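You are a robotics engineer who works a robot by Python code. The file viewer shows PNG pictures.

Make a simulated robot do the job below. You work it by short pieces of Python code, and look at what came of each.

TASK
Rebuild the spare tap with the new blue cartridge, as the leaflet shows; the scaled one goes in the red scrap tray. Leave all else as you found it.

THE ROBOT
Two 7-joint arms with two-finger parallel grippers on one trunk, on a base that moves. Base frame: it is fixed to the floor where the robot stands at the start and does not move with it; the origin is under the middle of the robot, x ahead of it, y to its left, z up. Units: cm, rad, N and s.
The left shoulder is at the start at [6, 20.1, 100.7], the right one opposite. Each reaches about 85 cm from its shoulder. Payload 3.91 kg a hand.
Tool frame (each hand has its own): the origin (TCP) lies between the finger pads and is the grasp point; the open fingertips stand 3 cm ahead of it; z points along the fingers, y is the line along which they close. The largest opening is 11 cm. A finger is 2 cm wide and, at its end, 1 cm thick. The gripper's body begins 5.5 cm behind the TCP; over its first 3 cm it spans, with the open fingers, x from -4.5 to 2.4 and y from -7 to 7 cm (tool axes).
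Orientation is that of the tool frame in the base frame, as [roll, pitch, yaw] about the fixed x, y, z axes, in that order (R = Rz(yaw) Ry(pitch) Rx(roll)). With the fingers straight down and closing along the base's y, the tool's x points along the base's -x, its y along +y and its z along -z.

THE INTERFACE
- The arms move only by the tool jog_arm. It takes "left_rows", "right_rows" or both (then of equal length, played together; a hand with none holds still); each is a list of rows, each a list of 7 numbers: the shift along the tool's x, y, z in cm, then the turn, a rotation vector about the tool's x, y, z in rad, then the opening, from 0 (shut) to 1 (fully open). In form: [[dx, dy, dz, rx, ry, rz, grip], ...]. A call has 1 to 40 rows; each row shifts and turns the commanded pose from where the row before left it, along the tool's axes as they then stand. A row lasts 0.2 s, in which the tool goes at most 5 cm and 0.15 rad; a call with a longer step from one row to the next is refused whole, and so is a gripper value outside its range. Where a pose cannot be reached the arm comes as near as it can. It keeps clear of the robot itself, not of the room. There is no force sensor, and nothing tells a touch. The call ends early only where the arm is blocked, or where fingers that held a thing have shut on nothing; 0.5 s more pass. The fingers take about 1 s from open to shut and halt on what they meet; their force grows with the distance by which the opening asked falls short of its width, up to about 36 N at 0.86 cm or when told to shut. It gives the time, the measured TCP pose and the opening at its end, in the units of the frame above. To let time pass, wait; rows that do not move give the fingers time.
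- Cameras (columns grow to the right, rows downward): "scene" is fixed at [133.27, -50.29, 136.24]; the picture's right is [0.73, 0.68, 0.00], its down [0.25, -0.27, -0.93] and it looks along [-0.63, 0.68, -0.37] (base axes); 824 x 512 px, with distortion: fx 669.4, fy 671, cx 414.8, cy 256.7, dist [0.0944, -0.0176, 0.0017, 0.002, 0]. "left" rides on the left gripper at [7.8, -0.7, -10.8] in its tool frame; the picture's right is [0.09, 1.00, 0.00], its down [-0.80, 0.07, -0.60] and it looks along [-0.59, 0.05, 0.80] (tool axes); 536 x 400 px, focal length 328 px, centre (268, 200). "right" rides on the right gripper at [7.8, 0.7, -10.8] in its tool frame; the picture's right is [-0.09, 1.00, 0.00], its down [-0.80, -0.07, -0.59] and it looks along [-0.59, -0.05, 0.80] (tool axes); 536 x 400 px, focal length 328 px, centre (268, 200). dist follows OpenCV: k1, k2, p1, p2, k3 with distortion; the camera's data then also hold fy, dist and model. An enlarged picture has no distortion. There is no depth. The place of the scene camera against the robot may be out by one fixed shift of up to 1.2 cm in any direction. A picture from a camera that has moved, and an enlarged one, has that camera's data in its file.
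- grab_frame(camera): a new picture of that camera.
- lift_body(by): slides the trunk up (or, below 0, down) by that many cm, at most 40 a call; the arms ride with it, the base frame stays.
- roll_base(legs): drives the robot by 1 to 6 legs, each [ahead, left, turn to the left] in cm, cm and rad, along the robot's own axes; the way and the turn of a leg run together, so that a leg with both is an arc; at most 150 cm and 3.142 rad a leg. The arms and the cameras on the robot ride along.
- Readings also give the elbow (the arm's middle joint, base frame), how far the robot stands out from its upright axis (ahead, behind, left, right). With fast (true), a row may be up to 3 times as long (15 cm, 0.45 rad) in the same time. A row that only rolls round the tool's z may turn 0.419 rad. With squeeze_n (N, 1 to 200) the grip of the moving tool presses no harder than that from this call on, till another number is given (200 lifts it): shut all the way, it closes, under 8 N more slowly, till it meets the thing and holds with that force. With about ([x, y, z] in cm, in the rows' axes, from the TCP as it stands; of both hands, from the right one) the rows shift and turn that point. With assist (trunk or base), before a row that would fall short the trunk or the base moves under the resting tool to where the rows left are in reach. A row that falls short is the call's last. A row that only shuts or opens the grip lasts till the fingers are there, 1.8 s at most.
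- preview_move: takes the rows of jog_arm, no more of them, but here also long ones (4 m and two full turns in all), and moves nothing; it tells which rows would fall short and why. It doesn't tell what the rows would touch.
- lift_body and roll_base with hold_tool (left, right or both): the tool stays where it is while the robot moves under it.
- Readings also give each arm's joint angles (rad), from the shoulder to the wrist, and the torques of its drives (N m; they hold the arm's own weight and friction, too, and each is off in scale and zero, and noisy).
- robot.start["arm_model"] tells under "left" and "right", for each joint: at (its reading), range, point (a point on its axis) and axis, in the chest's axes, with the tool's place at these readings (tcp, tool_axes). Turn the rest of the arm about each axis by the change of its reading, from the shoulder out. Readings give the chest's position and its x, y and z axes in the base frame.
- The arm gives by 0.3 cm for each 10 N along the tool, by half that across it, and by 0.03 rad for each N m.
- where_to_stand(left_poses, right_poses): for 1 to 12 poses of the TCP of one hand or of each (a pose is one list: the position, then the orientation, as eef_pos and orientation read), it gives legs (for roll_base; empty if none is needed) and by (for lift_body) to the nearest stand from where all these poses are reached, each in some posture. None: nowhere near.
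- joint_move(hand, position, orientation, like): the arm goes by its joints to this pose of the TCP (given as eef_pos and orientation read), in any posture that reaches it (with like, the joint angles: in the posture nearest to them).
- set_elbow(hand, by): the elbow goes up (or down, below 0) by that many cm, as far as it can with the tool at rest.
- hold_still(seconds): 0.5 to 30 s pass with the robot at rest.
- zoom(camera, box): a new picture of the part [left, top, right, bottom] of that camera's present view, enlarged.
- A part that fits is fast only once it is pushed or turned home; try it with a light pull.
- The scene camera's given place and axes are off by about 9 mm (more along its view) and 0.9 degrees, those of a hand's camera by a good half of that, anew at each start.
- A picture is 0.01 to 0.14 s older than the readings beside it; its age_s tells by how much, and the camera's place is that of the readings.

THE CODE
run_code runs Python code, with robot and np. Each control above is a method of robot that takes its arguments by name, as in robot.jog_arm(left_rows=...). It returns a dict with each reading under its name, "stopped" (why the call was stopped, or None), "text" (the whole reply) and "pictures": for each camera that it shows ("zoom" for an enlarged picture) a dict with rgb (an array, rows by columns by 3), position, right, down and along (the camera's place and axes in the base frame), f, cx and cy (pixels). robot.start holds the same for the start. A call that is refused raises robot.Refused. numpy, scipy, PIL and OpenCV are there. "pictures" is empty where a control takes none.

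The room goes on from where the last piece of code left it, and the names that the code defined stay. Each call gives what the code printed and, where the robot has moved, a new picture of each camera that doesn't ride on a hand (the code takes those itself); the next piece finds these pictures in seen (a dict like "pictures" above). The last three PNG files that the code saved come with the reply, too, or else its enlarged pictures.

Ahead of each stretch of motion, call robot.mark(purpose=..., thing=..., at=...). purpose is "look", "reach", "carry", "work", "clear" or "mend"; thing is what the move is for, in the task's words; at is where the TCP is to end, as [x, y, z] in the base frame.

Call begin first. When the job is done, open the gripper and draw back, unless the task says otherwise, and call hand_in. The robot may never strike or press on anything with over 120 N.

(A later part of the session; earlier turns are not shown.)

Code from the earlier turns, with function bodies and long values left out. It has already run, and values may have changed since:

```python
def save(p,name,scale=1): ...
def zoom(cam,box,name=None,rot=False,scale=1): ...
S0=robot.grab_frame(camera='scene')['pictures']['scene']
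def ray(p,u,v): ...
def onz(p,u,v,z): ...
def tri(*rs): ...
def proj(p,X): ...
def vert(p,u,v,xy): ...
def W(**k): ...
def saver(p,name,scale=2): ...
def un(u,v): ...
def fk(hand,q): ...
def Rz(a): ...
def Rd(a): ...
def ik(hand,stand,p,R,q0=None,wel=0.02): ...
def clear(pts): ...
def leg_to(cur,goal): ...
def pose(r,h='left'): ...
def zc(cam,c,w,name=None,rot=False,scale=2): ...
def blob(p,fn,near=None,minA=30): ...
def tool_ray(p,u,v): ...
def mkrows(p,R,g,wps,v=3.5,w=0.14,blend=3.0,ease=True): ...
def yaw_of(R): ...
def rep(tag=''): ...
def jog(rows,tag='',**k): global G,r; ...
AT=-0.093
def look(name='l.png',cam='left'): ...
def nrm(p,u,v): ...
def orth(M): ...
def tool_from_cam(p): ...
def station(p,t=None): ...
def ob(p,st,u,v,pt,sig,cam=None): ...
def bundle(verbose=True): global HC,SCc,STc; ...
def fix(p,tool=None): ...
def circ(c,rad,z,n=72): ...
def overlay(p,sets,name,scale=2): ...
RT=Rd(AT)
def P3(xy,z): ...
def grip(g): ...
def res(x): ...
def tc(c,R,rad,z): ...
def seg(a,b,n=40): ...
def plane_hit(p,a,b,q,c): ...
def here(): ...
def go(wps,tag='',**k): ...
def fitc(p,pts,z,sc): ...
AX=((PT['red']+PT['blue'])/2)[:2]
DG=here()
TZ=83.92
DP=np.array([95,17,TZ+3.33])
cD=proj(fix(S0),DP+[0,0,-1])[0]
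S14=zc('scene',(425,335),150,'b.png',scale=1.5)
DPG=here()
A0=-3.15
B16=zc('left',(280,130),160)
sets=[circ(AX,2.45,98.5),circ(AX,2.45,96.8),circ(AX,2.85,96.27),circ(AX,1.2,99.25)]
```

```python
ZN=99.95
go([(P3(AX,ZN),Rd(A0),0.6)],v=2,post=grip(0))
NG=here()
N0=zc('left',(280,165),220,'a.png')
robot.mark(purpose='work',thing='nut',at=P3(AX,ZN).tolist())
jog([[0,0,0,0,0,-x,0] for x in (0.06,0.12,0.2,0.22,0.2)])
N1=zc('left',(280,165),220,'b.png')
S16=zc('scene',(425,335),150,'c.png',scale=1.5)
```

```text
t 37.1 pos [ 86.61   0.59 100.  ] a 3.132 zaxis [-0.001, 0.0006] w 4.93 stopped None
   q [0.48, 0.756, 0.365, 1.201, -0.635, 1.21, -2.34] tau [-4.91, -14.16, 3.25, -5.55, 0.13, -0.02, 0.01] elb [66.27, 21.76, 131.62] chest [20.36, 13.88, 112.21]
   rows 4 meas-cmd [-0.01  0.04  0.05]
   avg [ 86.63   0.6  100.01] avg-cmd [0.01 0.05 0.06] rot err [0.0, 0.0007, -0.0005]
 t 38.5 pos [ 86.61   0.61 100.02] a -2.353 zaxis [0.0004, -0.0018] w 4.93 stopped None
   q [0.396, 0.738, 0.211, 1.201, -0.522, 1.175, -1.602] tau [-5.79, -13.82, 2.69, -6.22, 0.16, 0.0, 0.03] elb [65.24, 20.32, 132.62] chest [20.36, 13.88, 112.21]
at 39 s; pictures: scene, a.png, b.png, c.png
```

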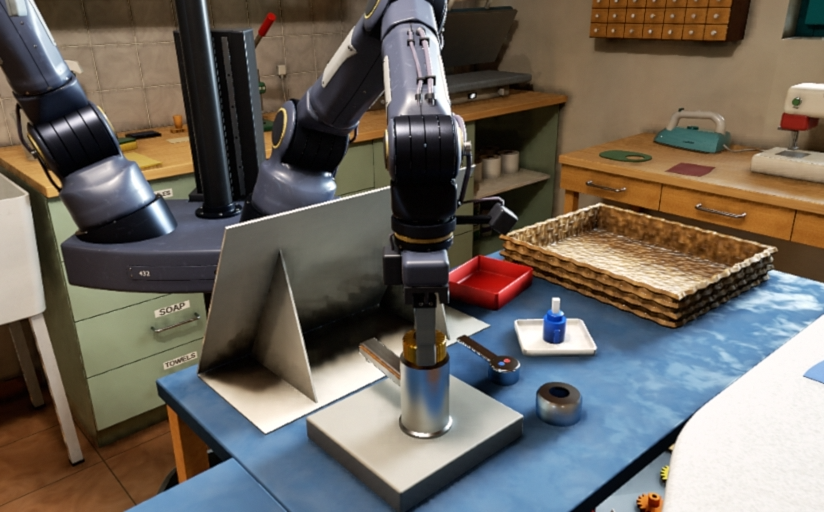

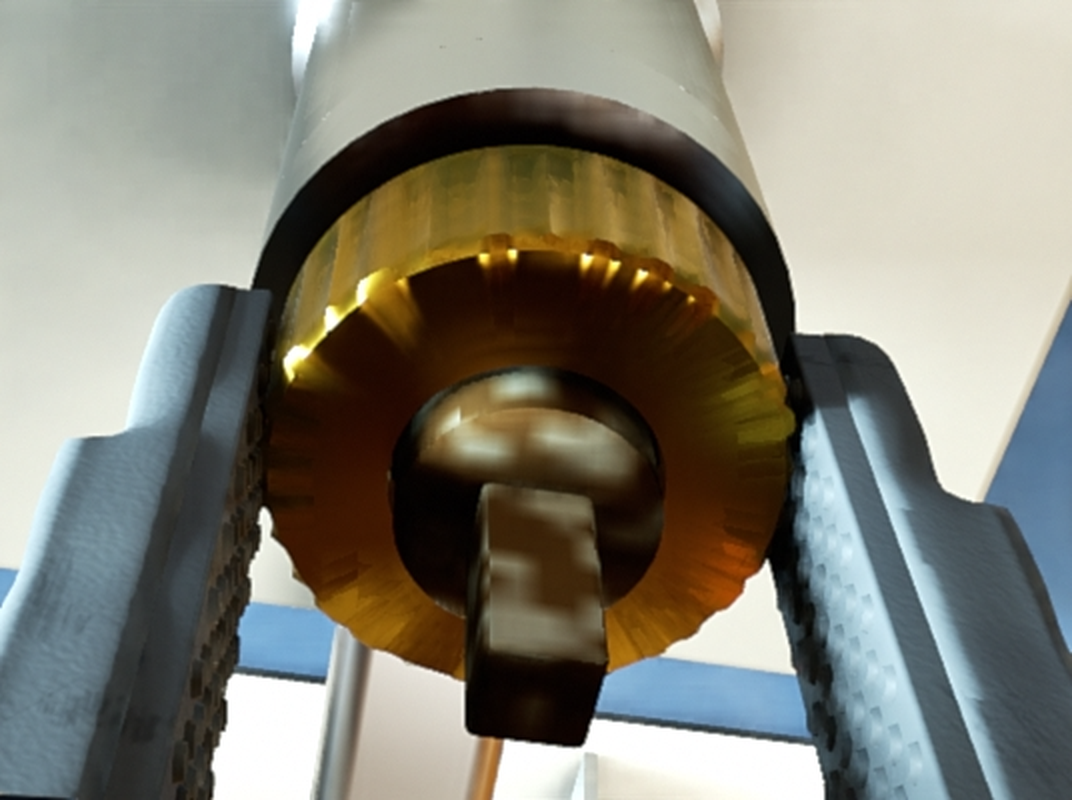

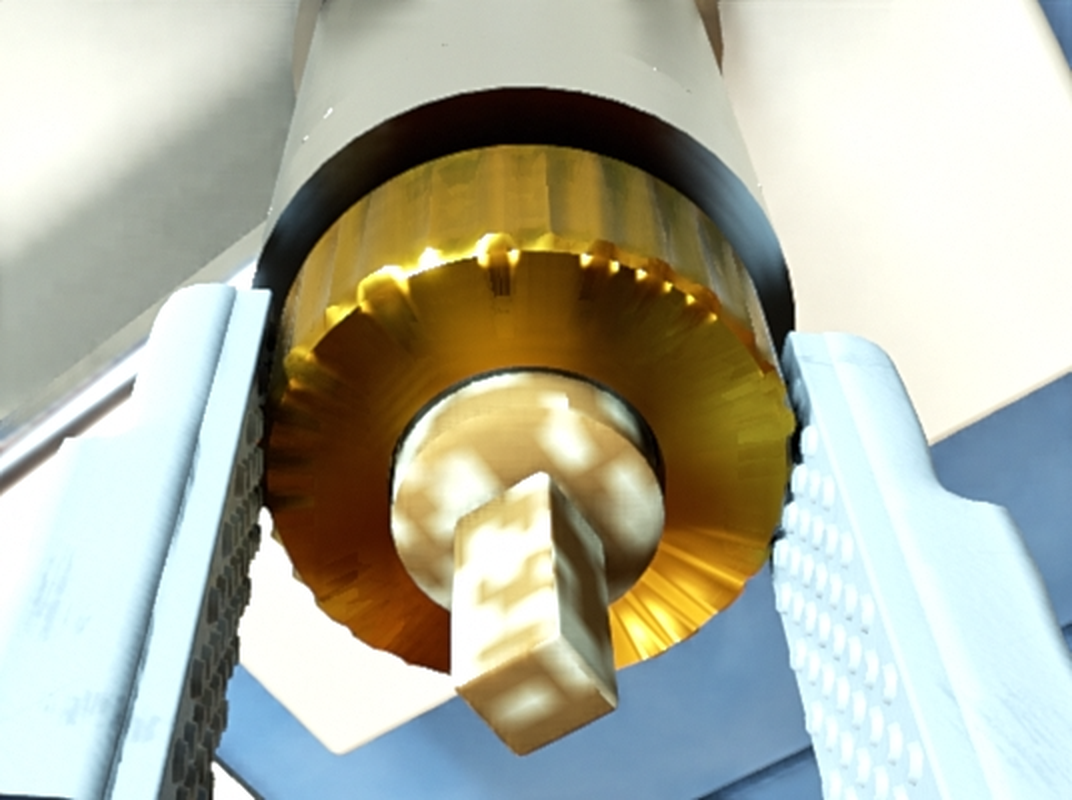

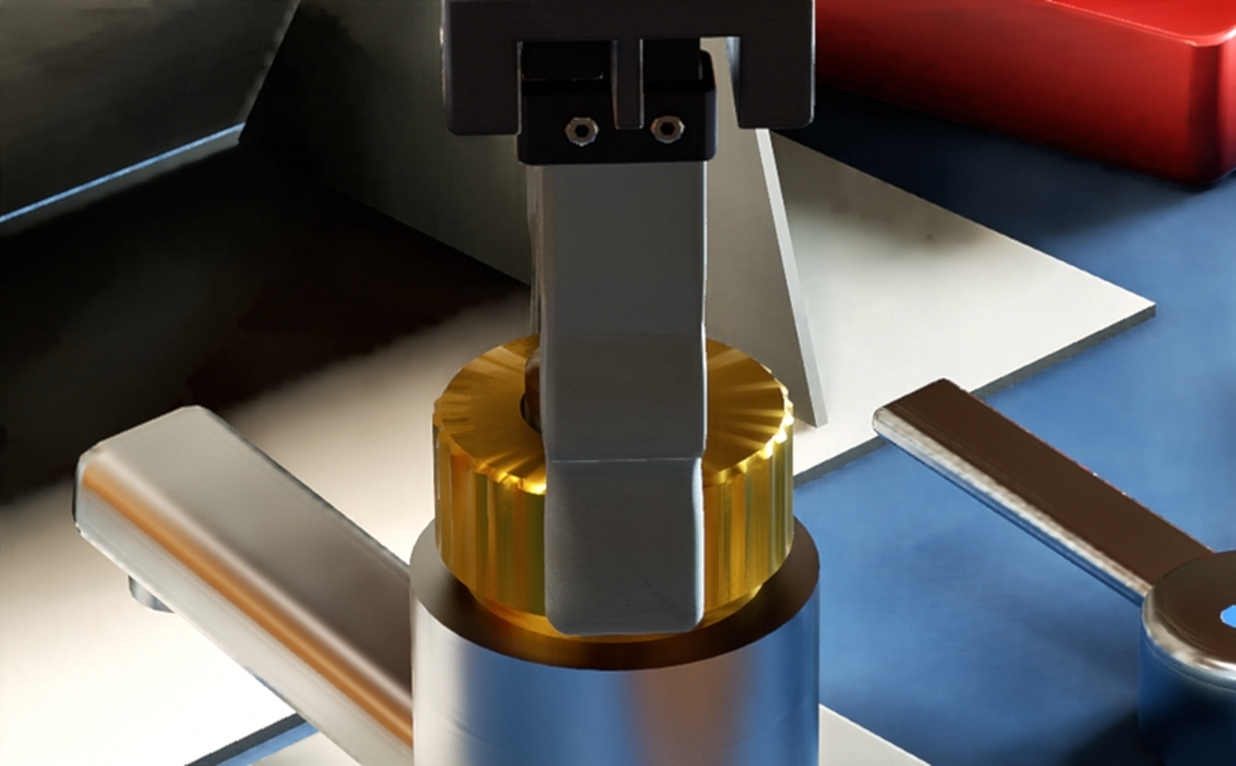

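```python
def roll(total,g,w=0.33):
    n=max(3,int(np.ceil(abs(total)/w+0.9)));wt=np.ones(n);wt[0]=0.6;wt[-1]=0.5
    return [[0,0,0,0,0,float(-total*x/wt.sum()),g] for x in wt]
rows=roll(4.6,0)
print(robot.preview_move(left_rows=rows)['text'])
jog(rows)
print(here()[0])
N2=zc('left',(280,165),220,'b.png')
S17=zc('scene',(425,335),150,'c.png',scale=1.5)
```

```text
every row is in reach
 t 41.9 pos [ 86.62   0.64 100.26] a 2.251 zaxis [0.0038, -0.0021] w 4.92 stopped None
   q [-0.133, 0.846, -0.785, 1.206, 0.265, 1.114, 2.541] tau [-4.18, -11.52, -0.99, -4.84, -0.23, 0.39, 0.08] elb [59.51, 8.86, 134.58] chest [20.22, 13.78, 112.21]
[ 86.67   0.61 100.23]
at 42 s; pictures: scene, b.png, c.png
```

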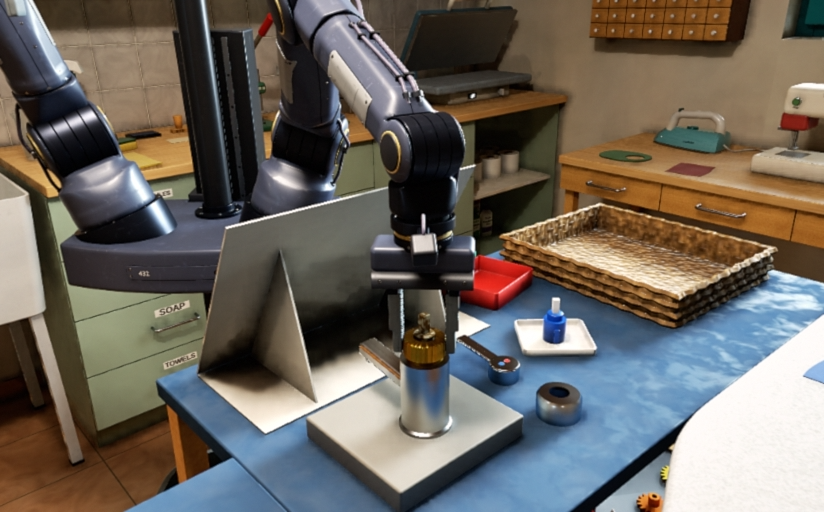

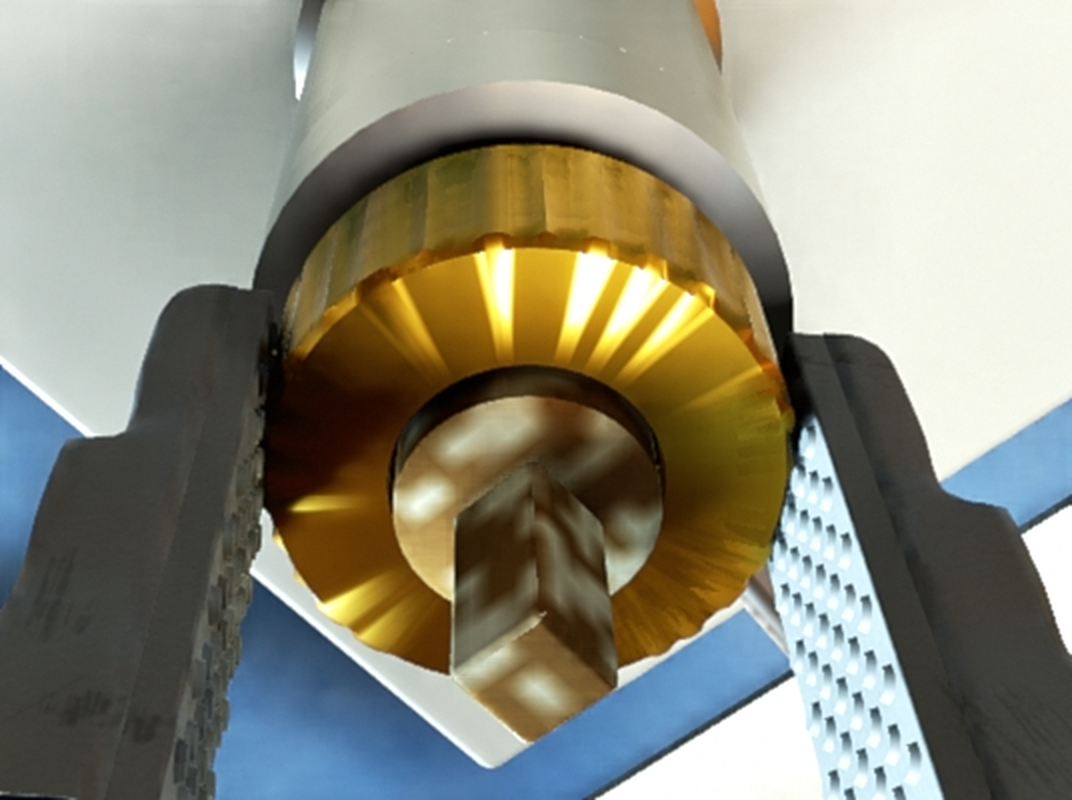

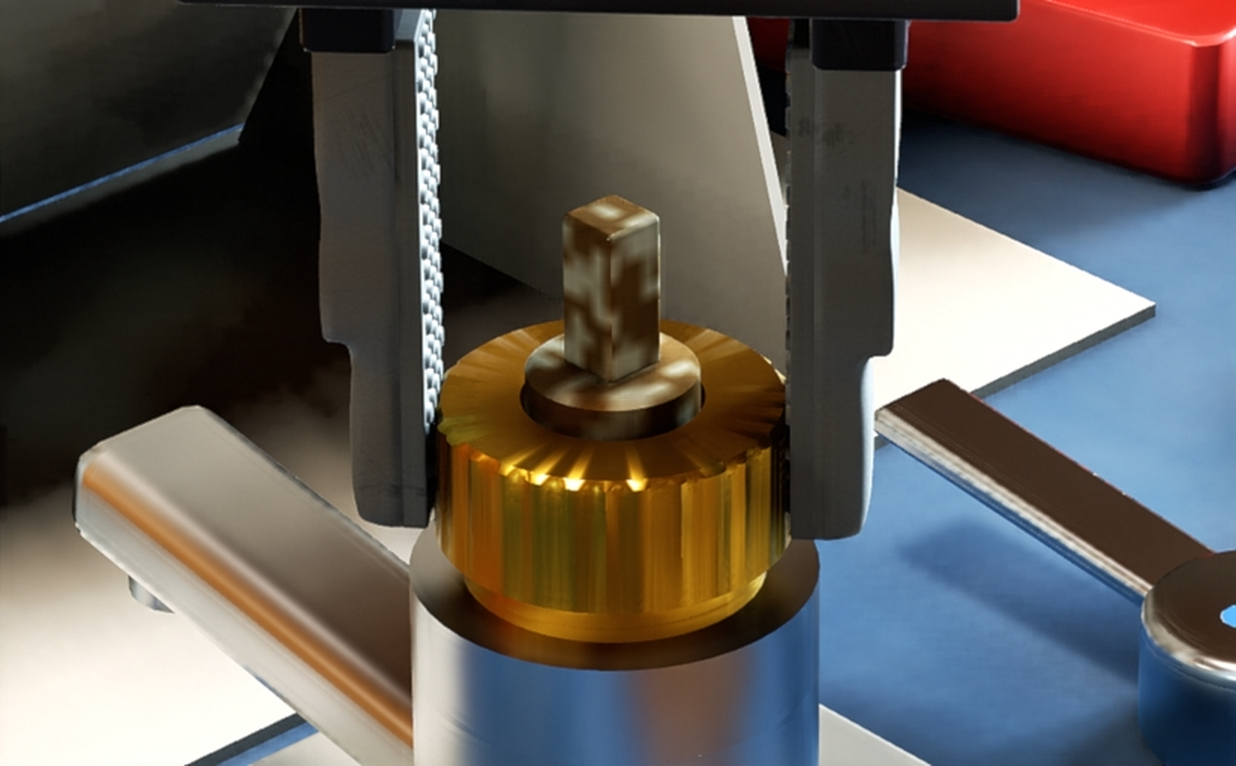

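```python
jog([[0,0,-0.2,0,0,0,0],[0,0,-0.2,0,0,0,0]])
print(here()[0])
S18=zc('scene',(425,335),150,'c.png',scale=1.5)
```

```text
t 42.5 pos [ 86.62   0.64 100.26] a 2.253 zaxis [0.0038, -0.0021] w 4.92 stopped None
   q [-0.136, 0.845, -0.785, 1.21, 0.265, 1.112, 2.545] tau [-6.03, -13.97, -0.94, -6.09, -0.24, 0.71, 0.05] elb [59.38, 8.92, 134.32] chest [20.43, 13.78, 112.25]
[ 86.67   0.6  100.23]
at 43 s; pictures: scene, c.png
```

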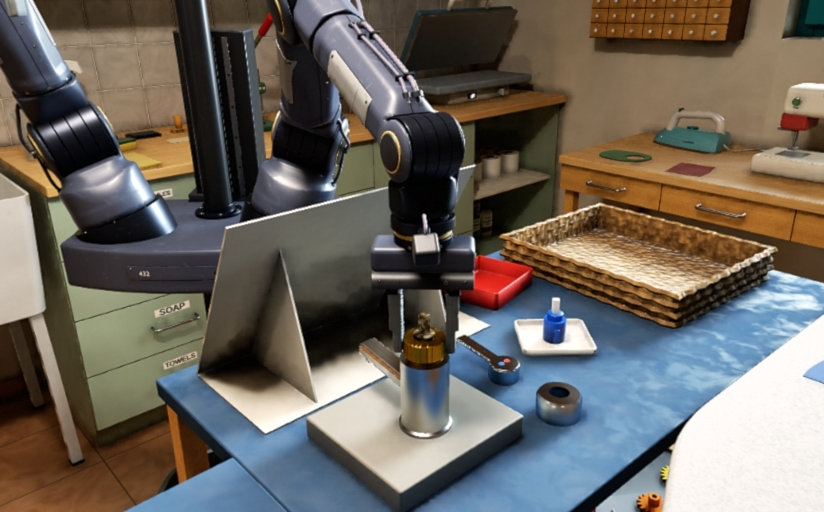

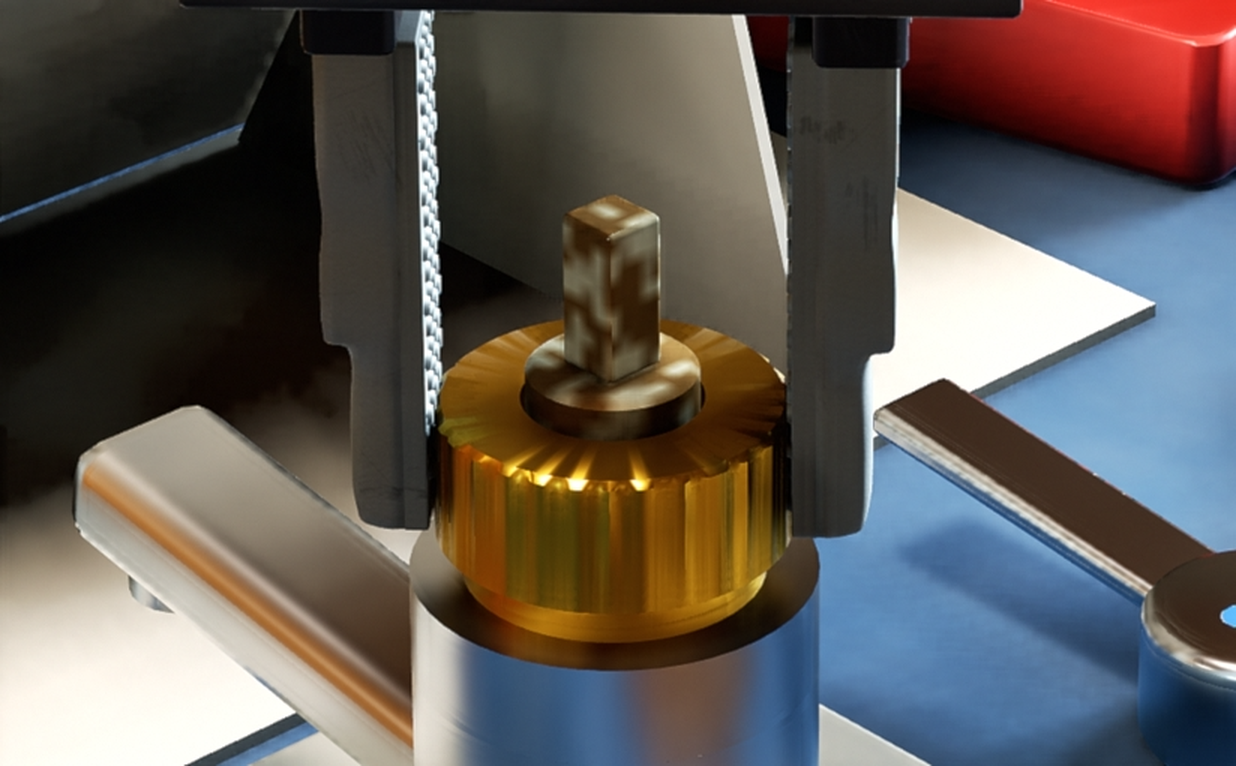

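```python
jog(grip(0.6)+roll(-5.4,0.6,w=0.4))
print(here()[0])
AX=np.array([86.63,0.59])
go([(P3(AX,ZN+0.2),Rd(A0),0.55)],post=grip(0))
N3=zc('left',(280,165),220,'a.png')
jog([[0,0,-0.3,0,0,-0.1,0]]+roll(3.0,0))
print(here()[0])
N4=zc('left',(280,165),220,'b.png')
S19=zc('scene',(425,335),150,'c.png',scale=1.5)
```

```text
t 46.6 pos [ 86.74   0.59 100.49] a 3.132 zaxis [-0.005, -0.0005] w 6.59 stopped None
   q [0.48, 0.75, 0.367, 1.196, -0.628, 1.218, -2.351] tau [-4.62, -14.79, 3.1, -5.59, 0.02, -0.01, 0.07] elb [66.12, 21.96, 131.88] chest [20.34, 13.93, 112.24]
[ 86.66   0.64 100.5 ]
 t 47.8 pos [86.53  0.57 99.98] a 3.134 zaxis [0.003, -0.0026] w 4.94 stopped None
   q [0.478, 0.75, 0.36, 1.21, -0.634, 1.201, -2.337] tau [-4.72, -14.17, 3.64, -5.7, 0.17, 0.14, -0.01] elb [66.12, 21.96, 131.88] chest [20.34, 13.93, 112.24]
   rows 2 meas-cmd [-0.1  -0.02 -0.17]
   avg [86.54  0.63 99.99] avg-cmd [-0.09  0.04 -0.16] rot err [-0.0028, -0.0032, 0.0008]
 t 50.5 pos [ 86.69   0.68 100.12] a -0.045 zaxis [0.005, 0.0004] w 4.94 stopped None
   q [0.122, 0.737, -0.274, 1.211, -0.169, 1.1, 0.504] tau [-6.53, -16.77, 1.25, -8.58, -0.07, 0.42, 0.06] elb [62.13, 15.2, 134.84] chest [20.3, 13.89, 112.41]
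[ 86.61   0.65 100.12]
at 50 s; pictures: scene, a.png, b.png, c.png
```

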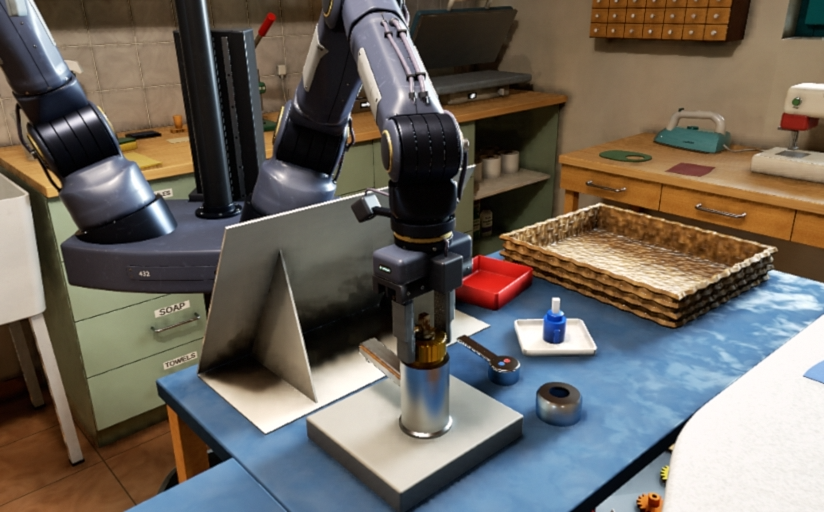

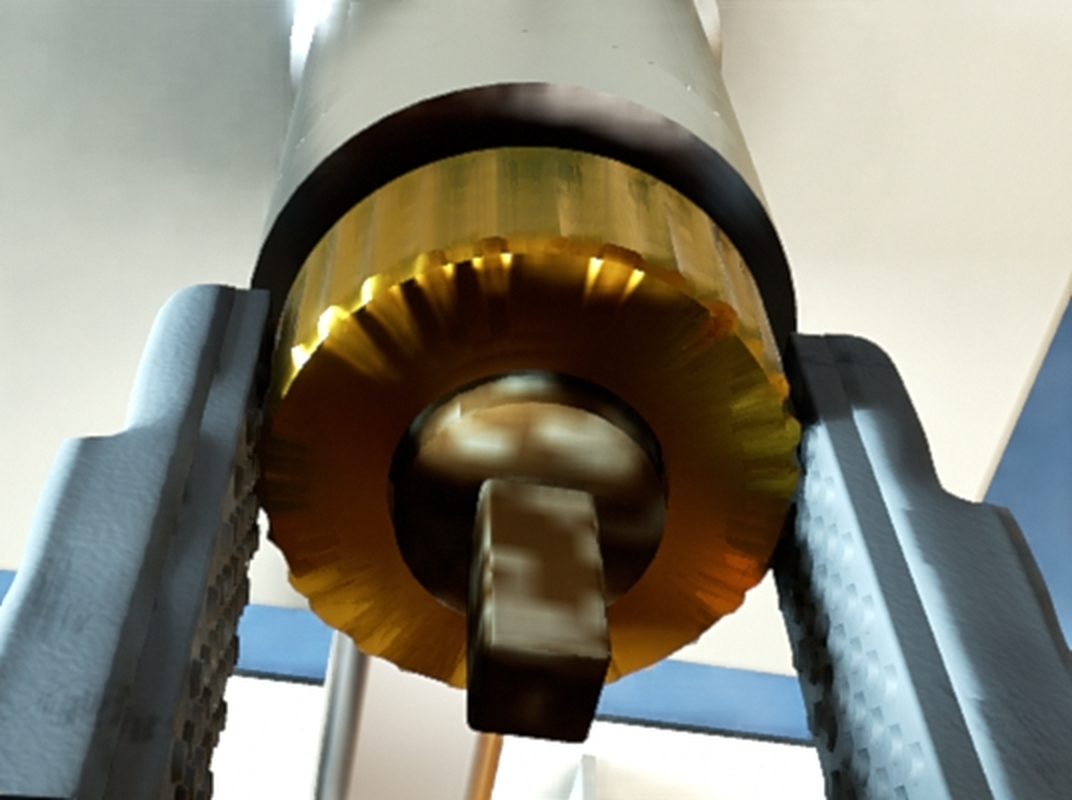

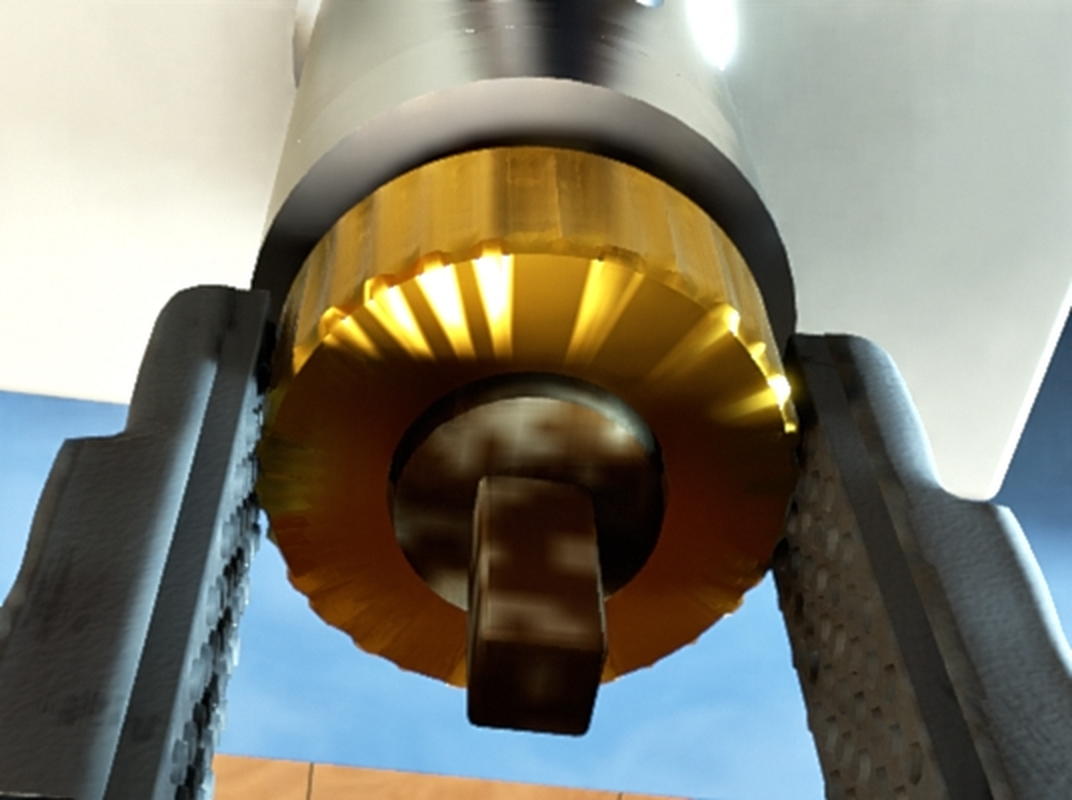

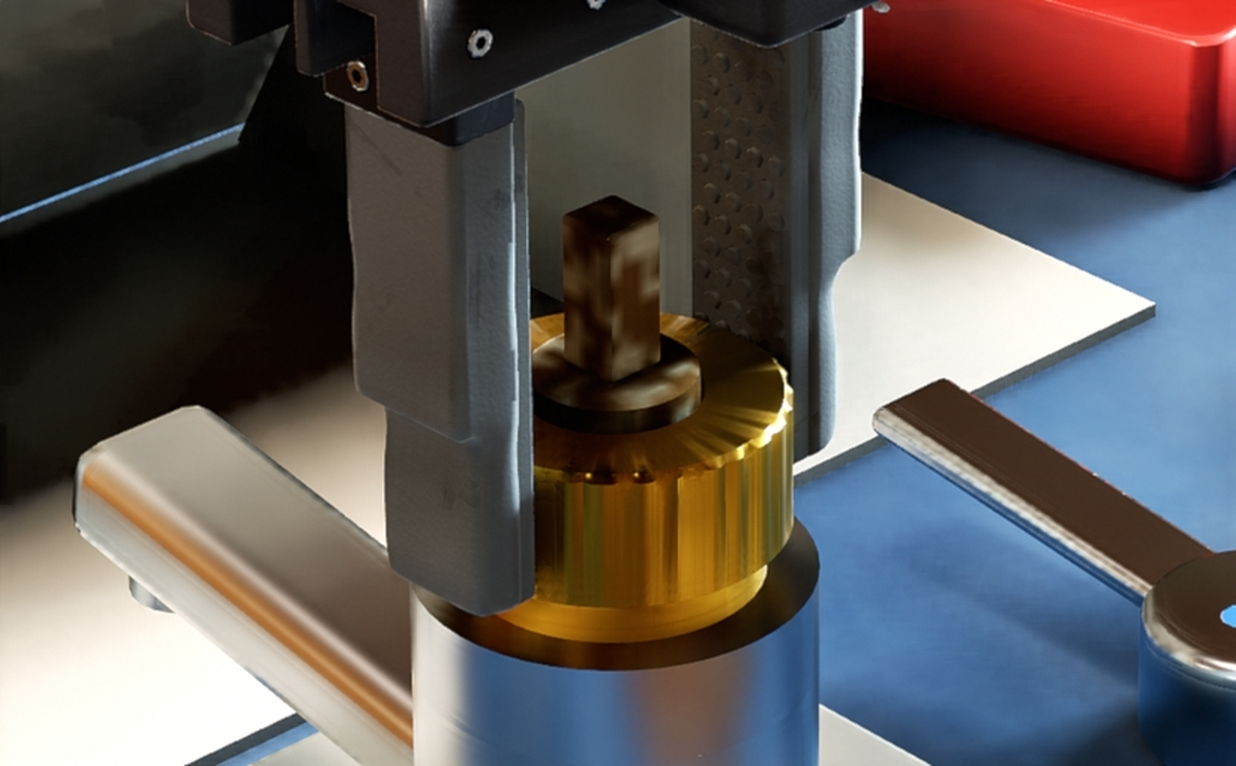

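```python
jog(roll(2.4,0))
print(here()[0])
N5=zc('left',(280,165),220,'b.png')
S20=zc('scene',(425,335),150,'c.png',scale=1.5)
```

```text
t 52.6 pos [ 86.49   0.7  100.24] a 2.355 zaxis [0.0003, -0.0011] w 4.94 stopped None
   q [-0.143, 0.853, -0.806, 1.208, 0.284, 1.119, 2.635] tau [-6.65, -14.53, -0.52, -9.03, 0.2, 0.05, 0.05] elb [59.28, 8.59, 134.37] chest [20.31, 13.8, 112.18]
[ 86.52   0.66 100.25]
at 53 s; pictures: scene, b.png, c.png
```

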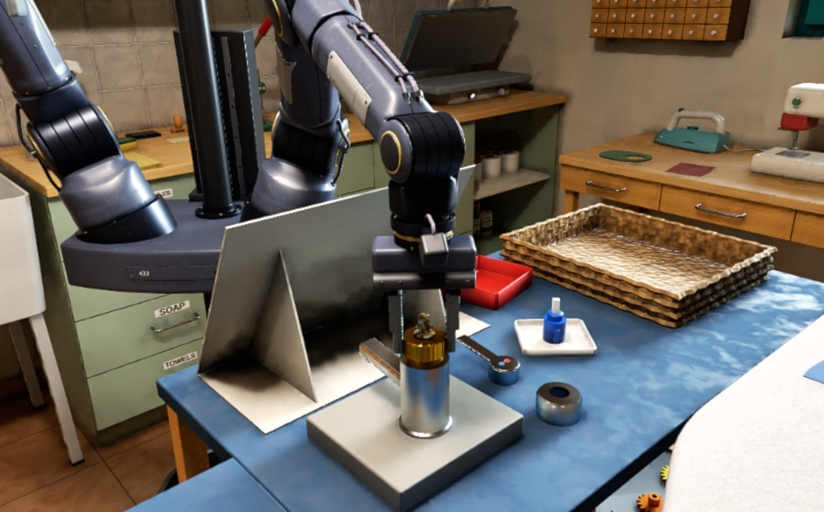

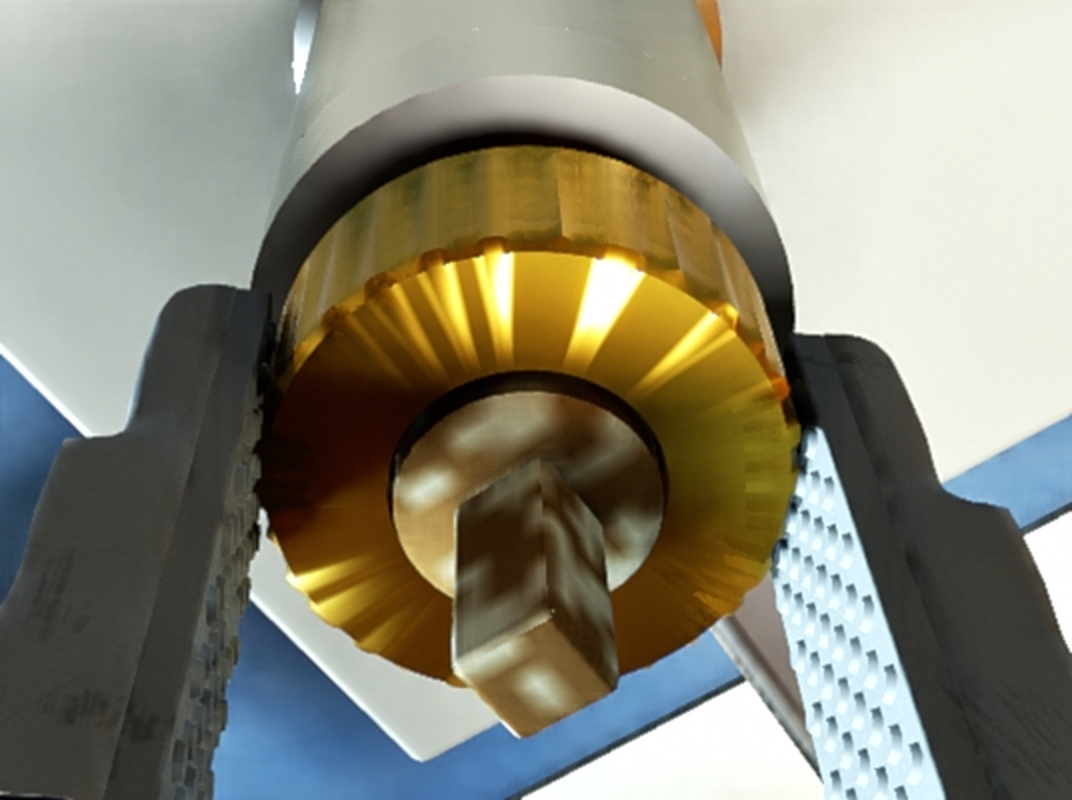

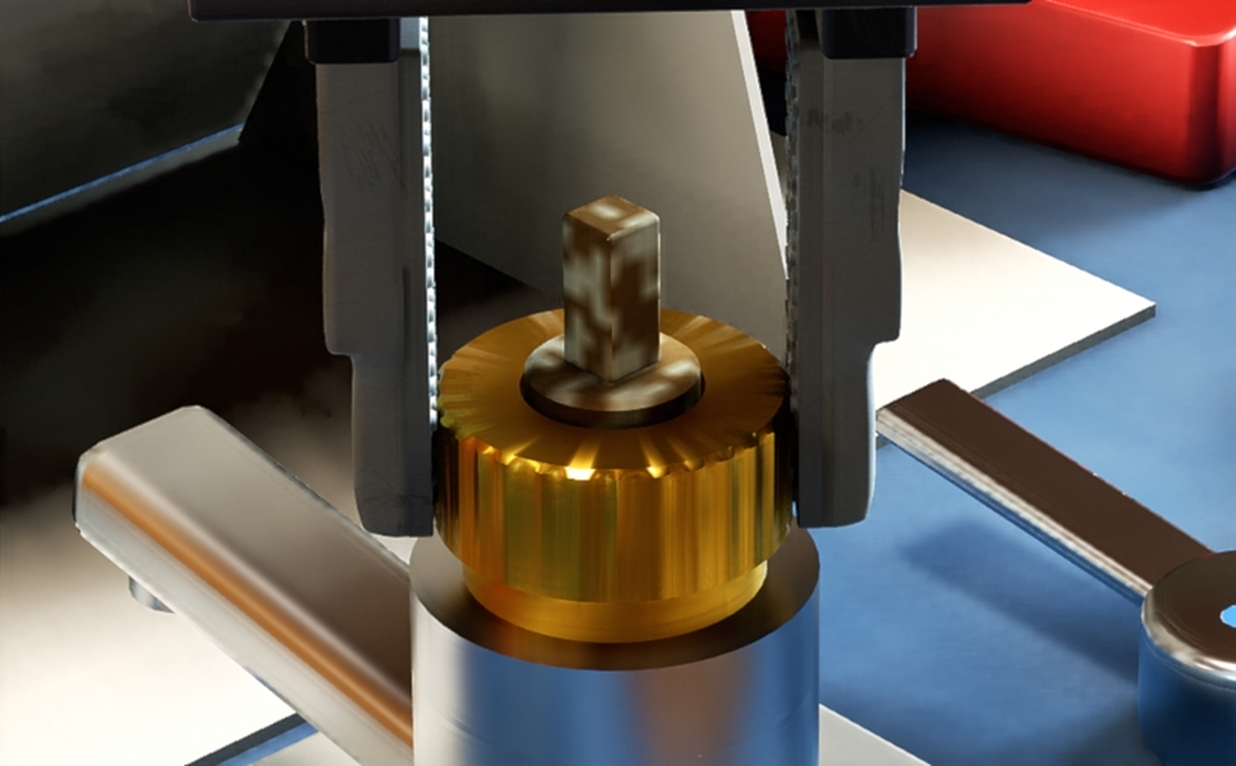

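```python
jog(grip(0.6)+roll(-5.5,0.6,w=0.4))
h=here();print(h[0])
go([(P3(AX,ZN+0.42),Rd(A0),0.55)],post=grip(0))
NG3=here()
N6=zc('left',(280,165),220,'a.png')
jog([[0,0,-0.35,0,0,-0.1,0]]+roll(2.96,0))
print(here()[0])
N7=zc('left',(280,165),220,'b.png')
S21=zc('scene',(425,335),150,'c.png',scale=1.5)
```

```text
t 56.5 pos [ 86.56   0.74 100.41] a 3.135 zaxis [-0.002, 0.0006] w 6.6 stopped None
   q [0.469, 0.747, 0.351, 1.197, -0.621, 1.215, -2.346] tau [-5.3, -14.53, 3.09, -5.82, 0.06, 0.05, 0.05] elb [65.84, 21.86, 131.96] chest [20.27, 13.88, 112.18]
[ 86.58   0.71 100.41]
 t 57.8 pos [ 86.56   0.73 100.41] a 3.137 zaxis [0.007, 0.0016] w 4.97 stopped None
   q [0.466, 0.745, 0.347, 1.204, -0.627, 1.206, -2.339] tau [-6.21, -13.3, 3.77, -6.13, 0.35, -0.32, -0.01] elb [65.95, 21.81, 131.9] chest [20.26, 13.93, 112.18]
   rows 2 meas-cmd [-0.07  0.14  0.04]
   avg [ 86.61   0.61 100.38] avg-cmd [-0.02  0.02  0.01] rot err [0.0004, -0.0068, 0.0039]
 t 60.4 pos [ 86.69   0.55 100.54] a -0.089 zaxis [0.0012, 0.0025] w 4.97 stopped None
   q [0.14, 0.733, -0.237, 1.201, -0.199, 1.117, 0.48] tau [-7.79, -16.14, 2.29, -9.77, 0.61, -0.34, 0.03] elb [62.53, 15.75, 134.71] chest [20.34, 13.78, 112.26]
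[ 86.62   0.53 100.55]
at 60 s; pictures: scene, a.png, b.png, c.png
```

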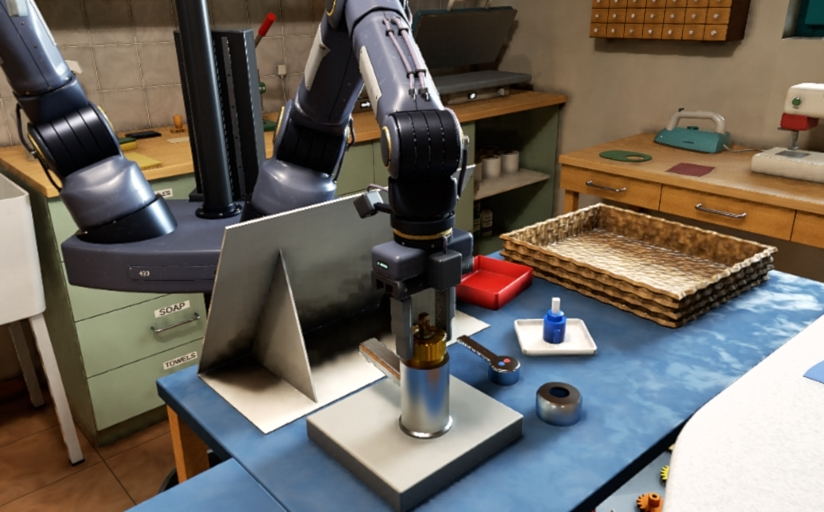

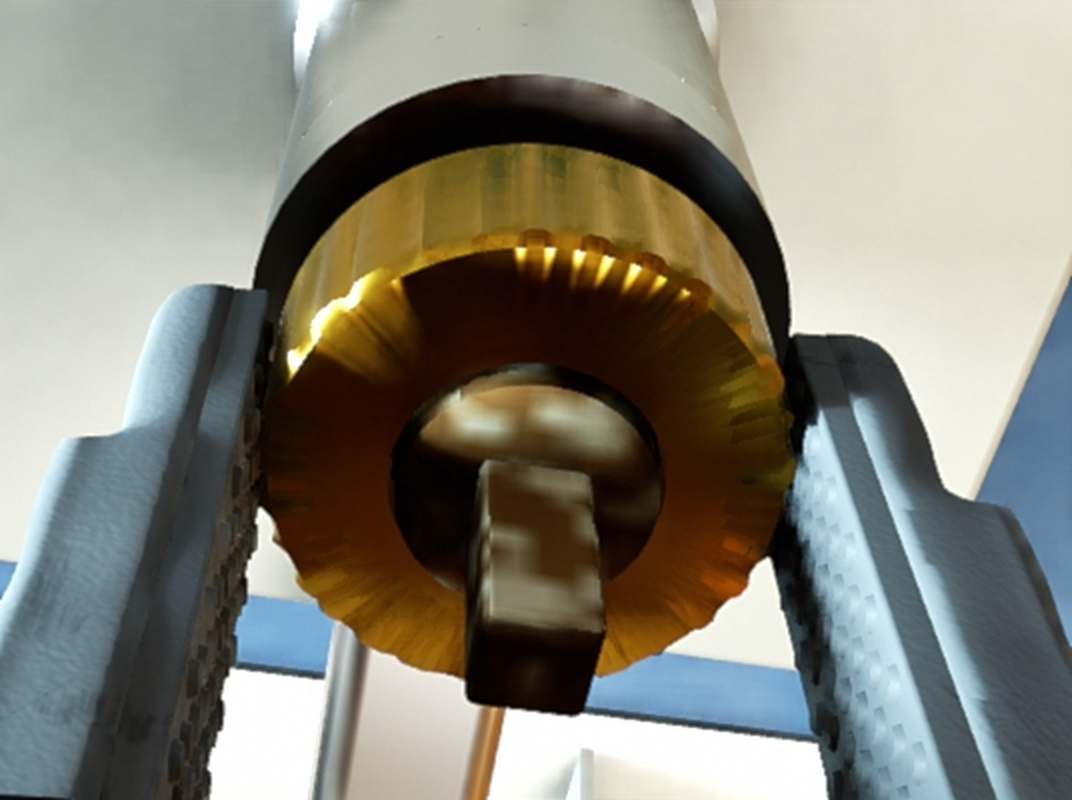

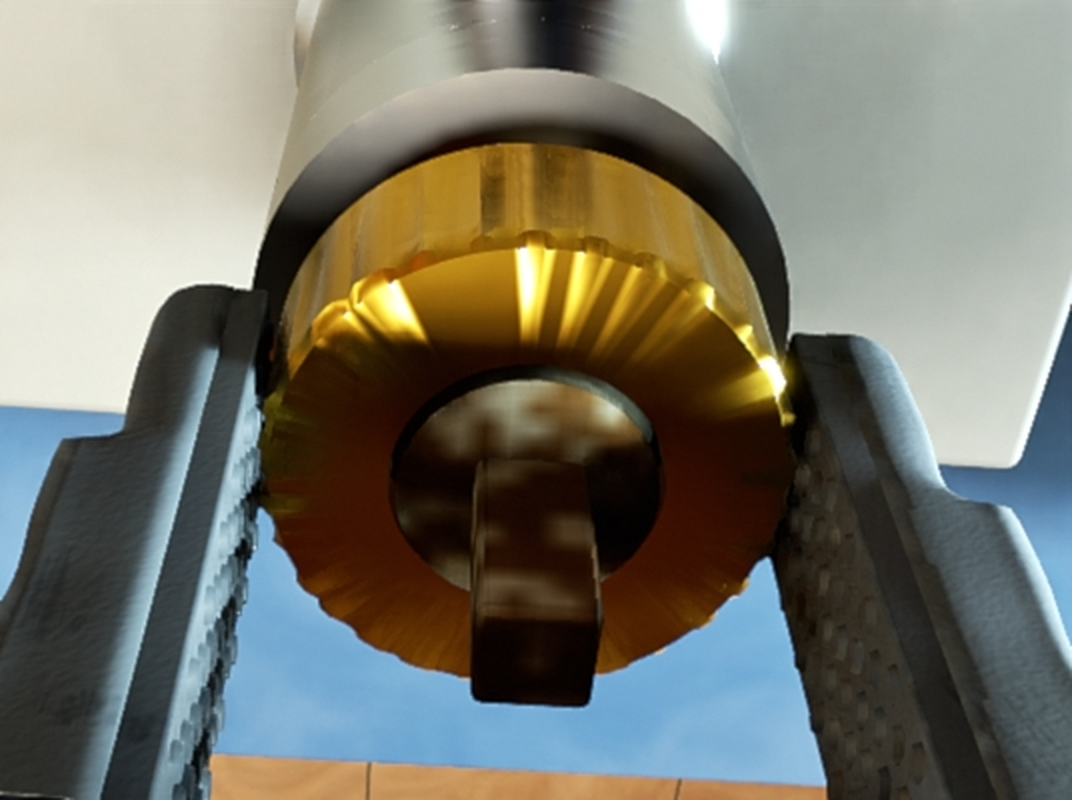

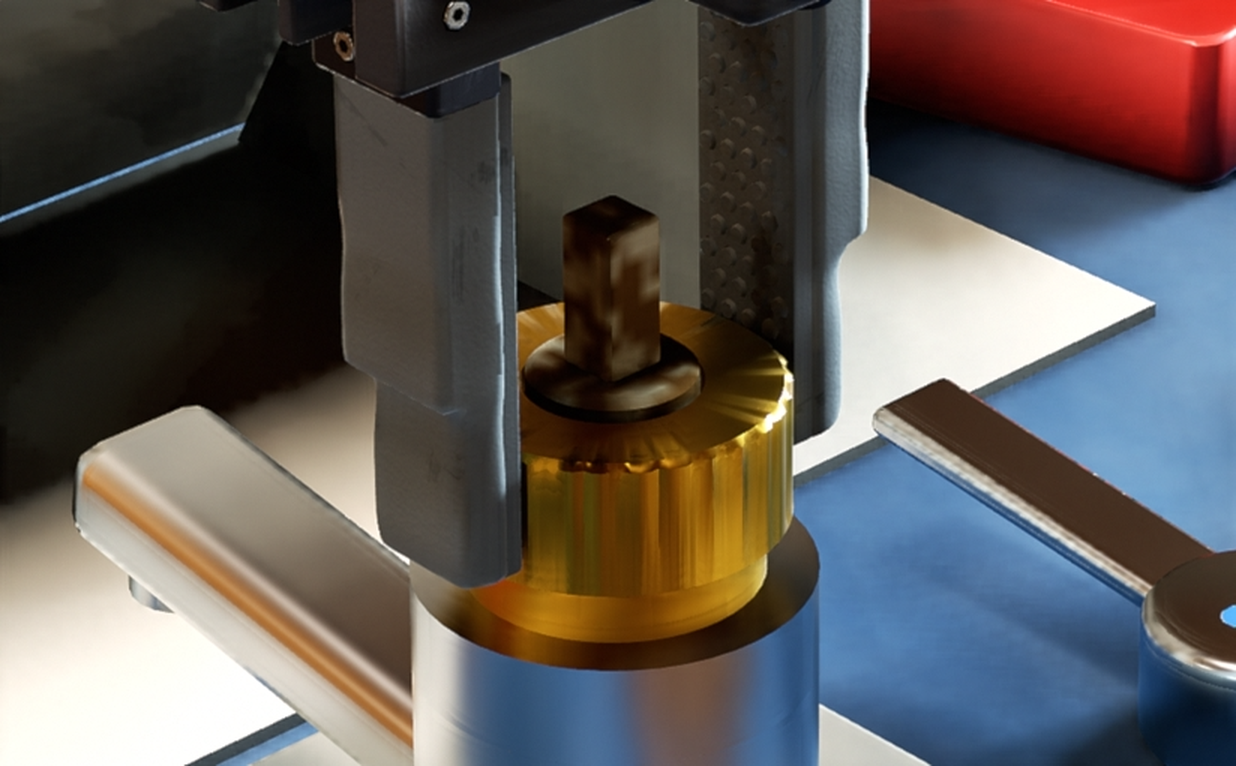

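```python
jog(roll(2.45,0))
print(here()[0])
N8=zc('left',(280,165),220,'b.png')
S22=zc('scene',(425,335),150,'c.png',scale=1.5)
```

```text
t 62.5 pos [ 86.54   0.68 100.61] a 2.362 zaxis [-0.0004, -0.0004] w 4.97 stopped None
   q [-0.133, 0.841, -0.78, 1.199, 0.258, 1.127, 2.658] tau [-7.41, -14.38, 0.14, -10.06, 0.63, -0.27, 0.03] elb [59.56, 8.9, 134.73] chest [20.3, 13.76, 112.27]
[ 86.57   0.68 100.63]
at 62 s; pictures: scene, b.png, c.png
```

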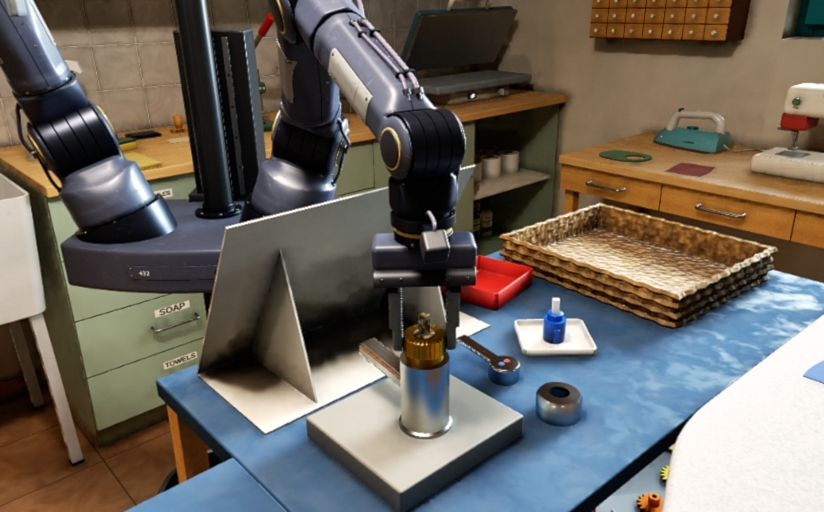

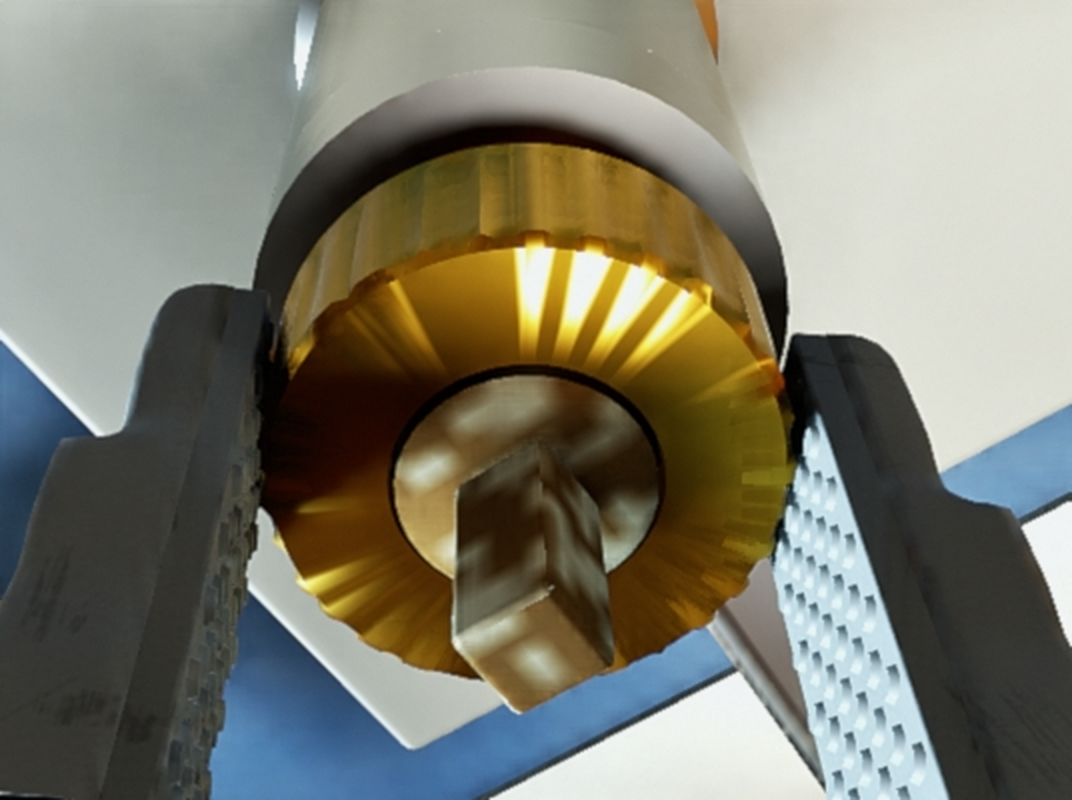

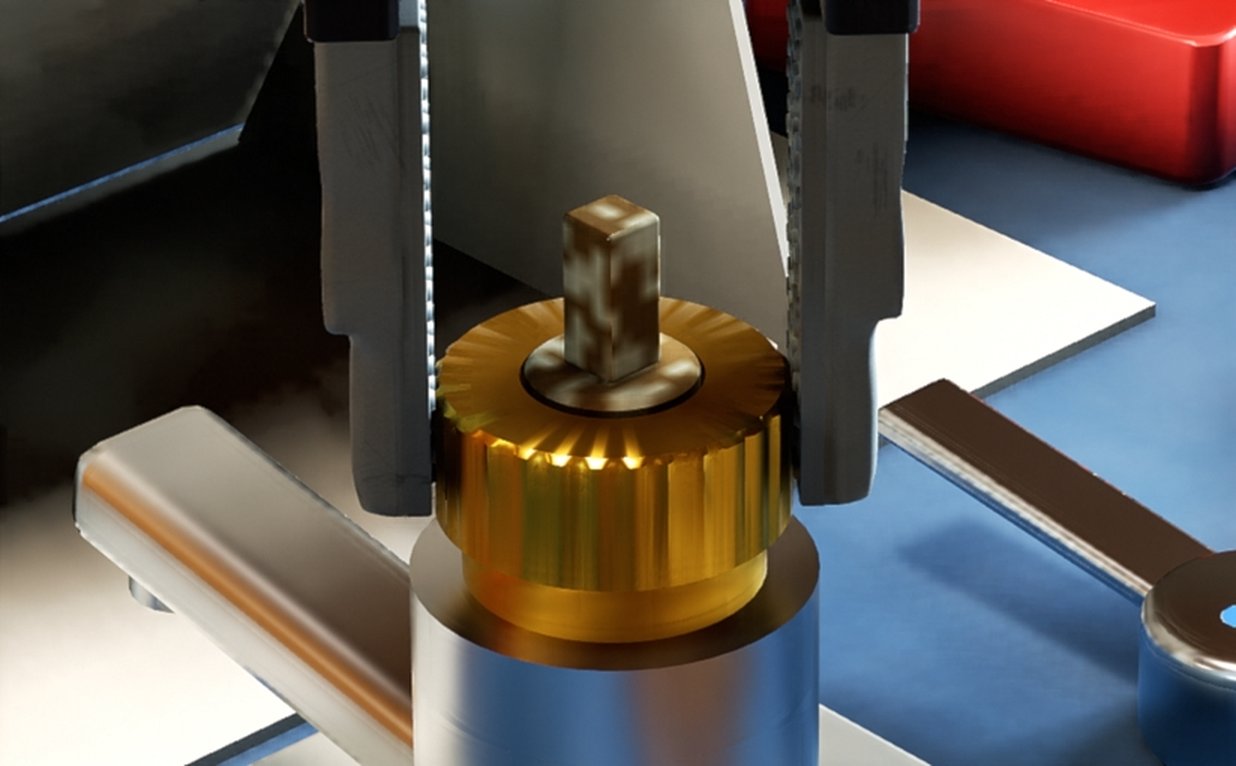

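```python
jog(grip(0.6)+roll(-5.5,0.6,w=0.4))
h=here();print(h[0])
go([(P3(AX+[0.04,0],ZN+0.55),Rd(A0),0.55)],post=grip(0))
NG4=here()
N9=zc('left',(280,165),220,'a.png')
jog([[0,0,-0.4,0,0,-0.1,0]]+roll(2.96,0))
print(here()[0])
N10=zc('left',(280,165),220,'b.png')
S23=zc('scene',(425,335),150,'c.png',scale=1.5)
```

```text
t 66.3 pos [ 86.75   0.51 100.45] a -3.142 zaxis [0.001, -0.0006] w 6.59 stopped None
   q [0.464, 0.745, 0.344, 1.197, -0.618, 1.211, -2.342] tau [-5.2, -14.67, 2.98, -6.2, 0.0, 0.11, 0.07] elb [66.1, 21.84, 131.84] chest [20.3, 13.76, 112.27]
[ 86.71   0.49 100.57]
 t 67.6 pos [ 86.52   0.56 100.47] a 3.135 zaxis [0.001, -0.0006] w 4.95 stopped None
   q [0.466, 0.745, 0.344, 1.201, -0.616, 1.211, -2.347] tau [-5.35, -14.01, 3.05, -5.38, 0.04, -0.01, -0.02] elb [66.18, 21.39, 131.92] chest [20.29, 13.77, 112.27]
   rows 2 meas-cmd [-0.15 -0.03 -0.03]
   avg [ 86.55   0.58 100.53] avg-cmd [-0.12 -0.01  0.03] rot err [-0.0015, -0.0005, 0.002]
 t 70.3 pos [ 86.52   0.64 100.91] a -0.083 zaxis [0.0049, -0.002] w 4.92 stopped None
   q [0.134, 0.724, -0.244, 1.204, -0.192, 1.119, 0.48] tau [-5.5, -14.2, 1.37, -6.69, 0.02, 0.01, 0.04] elb [62.23, 15.82, 135.29] chest [20.29, 13.74, 112.27]
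[ 86.55   0.6  100.98]
at 70 s; pictures: scene, a.png, b.png, c.png
```

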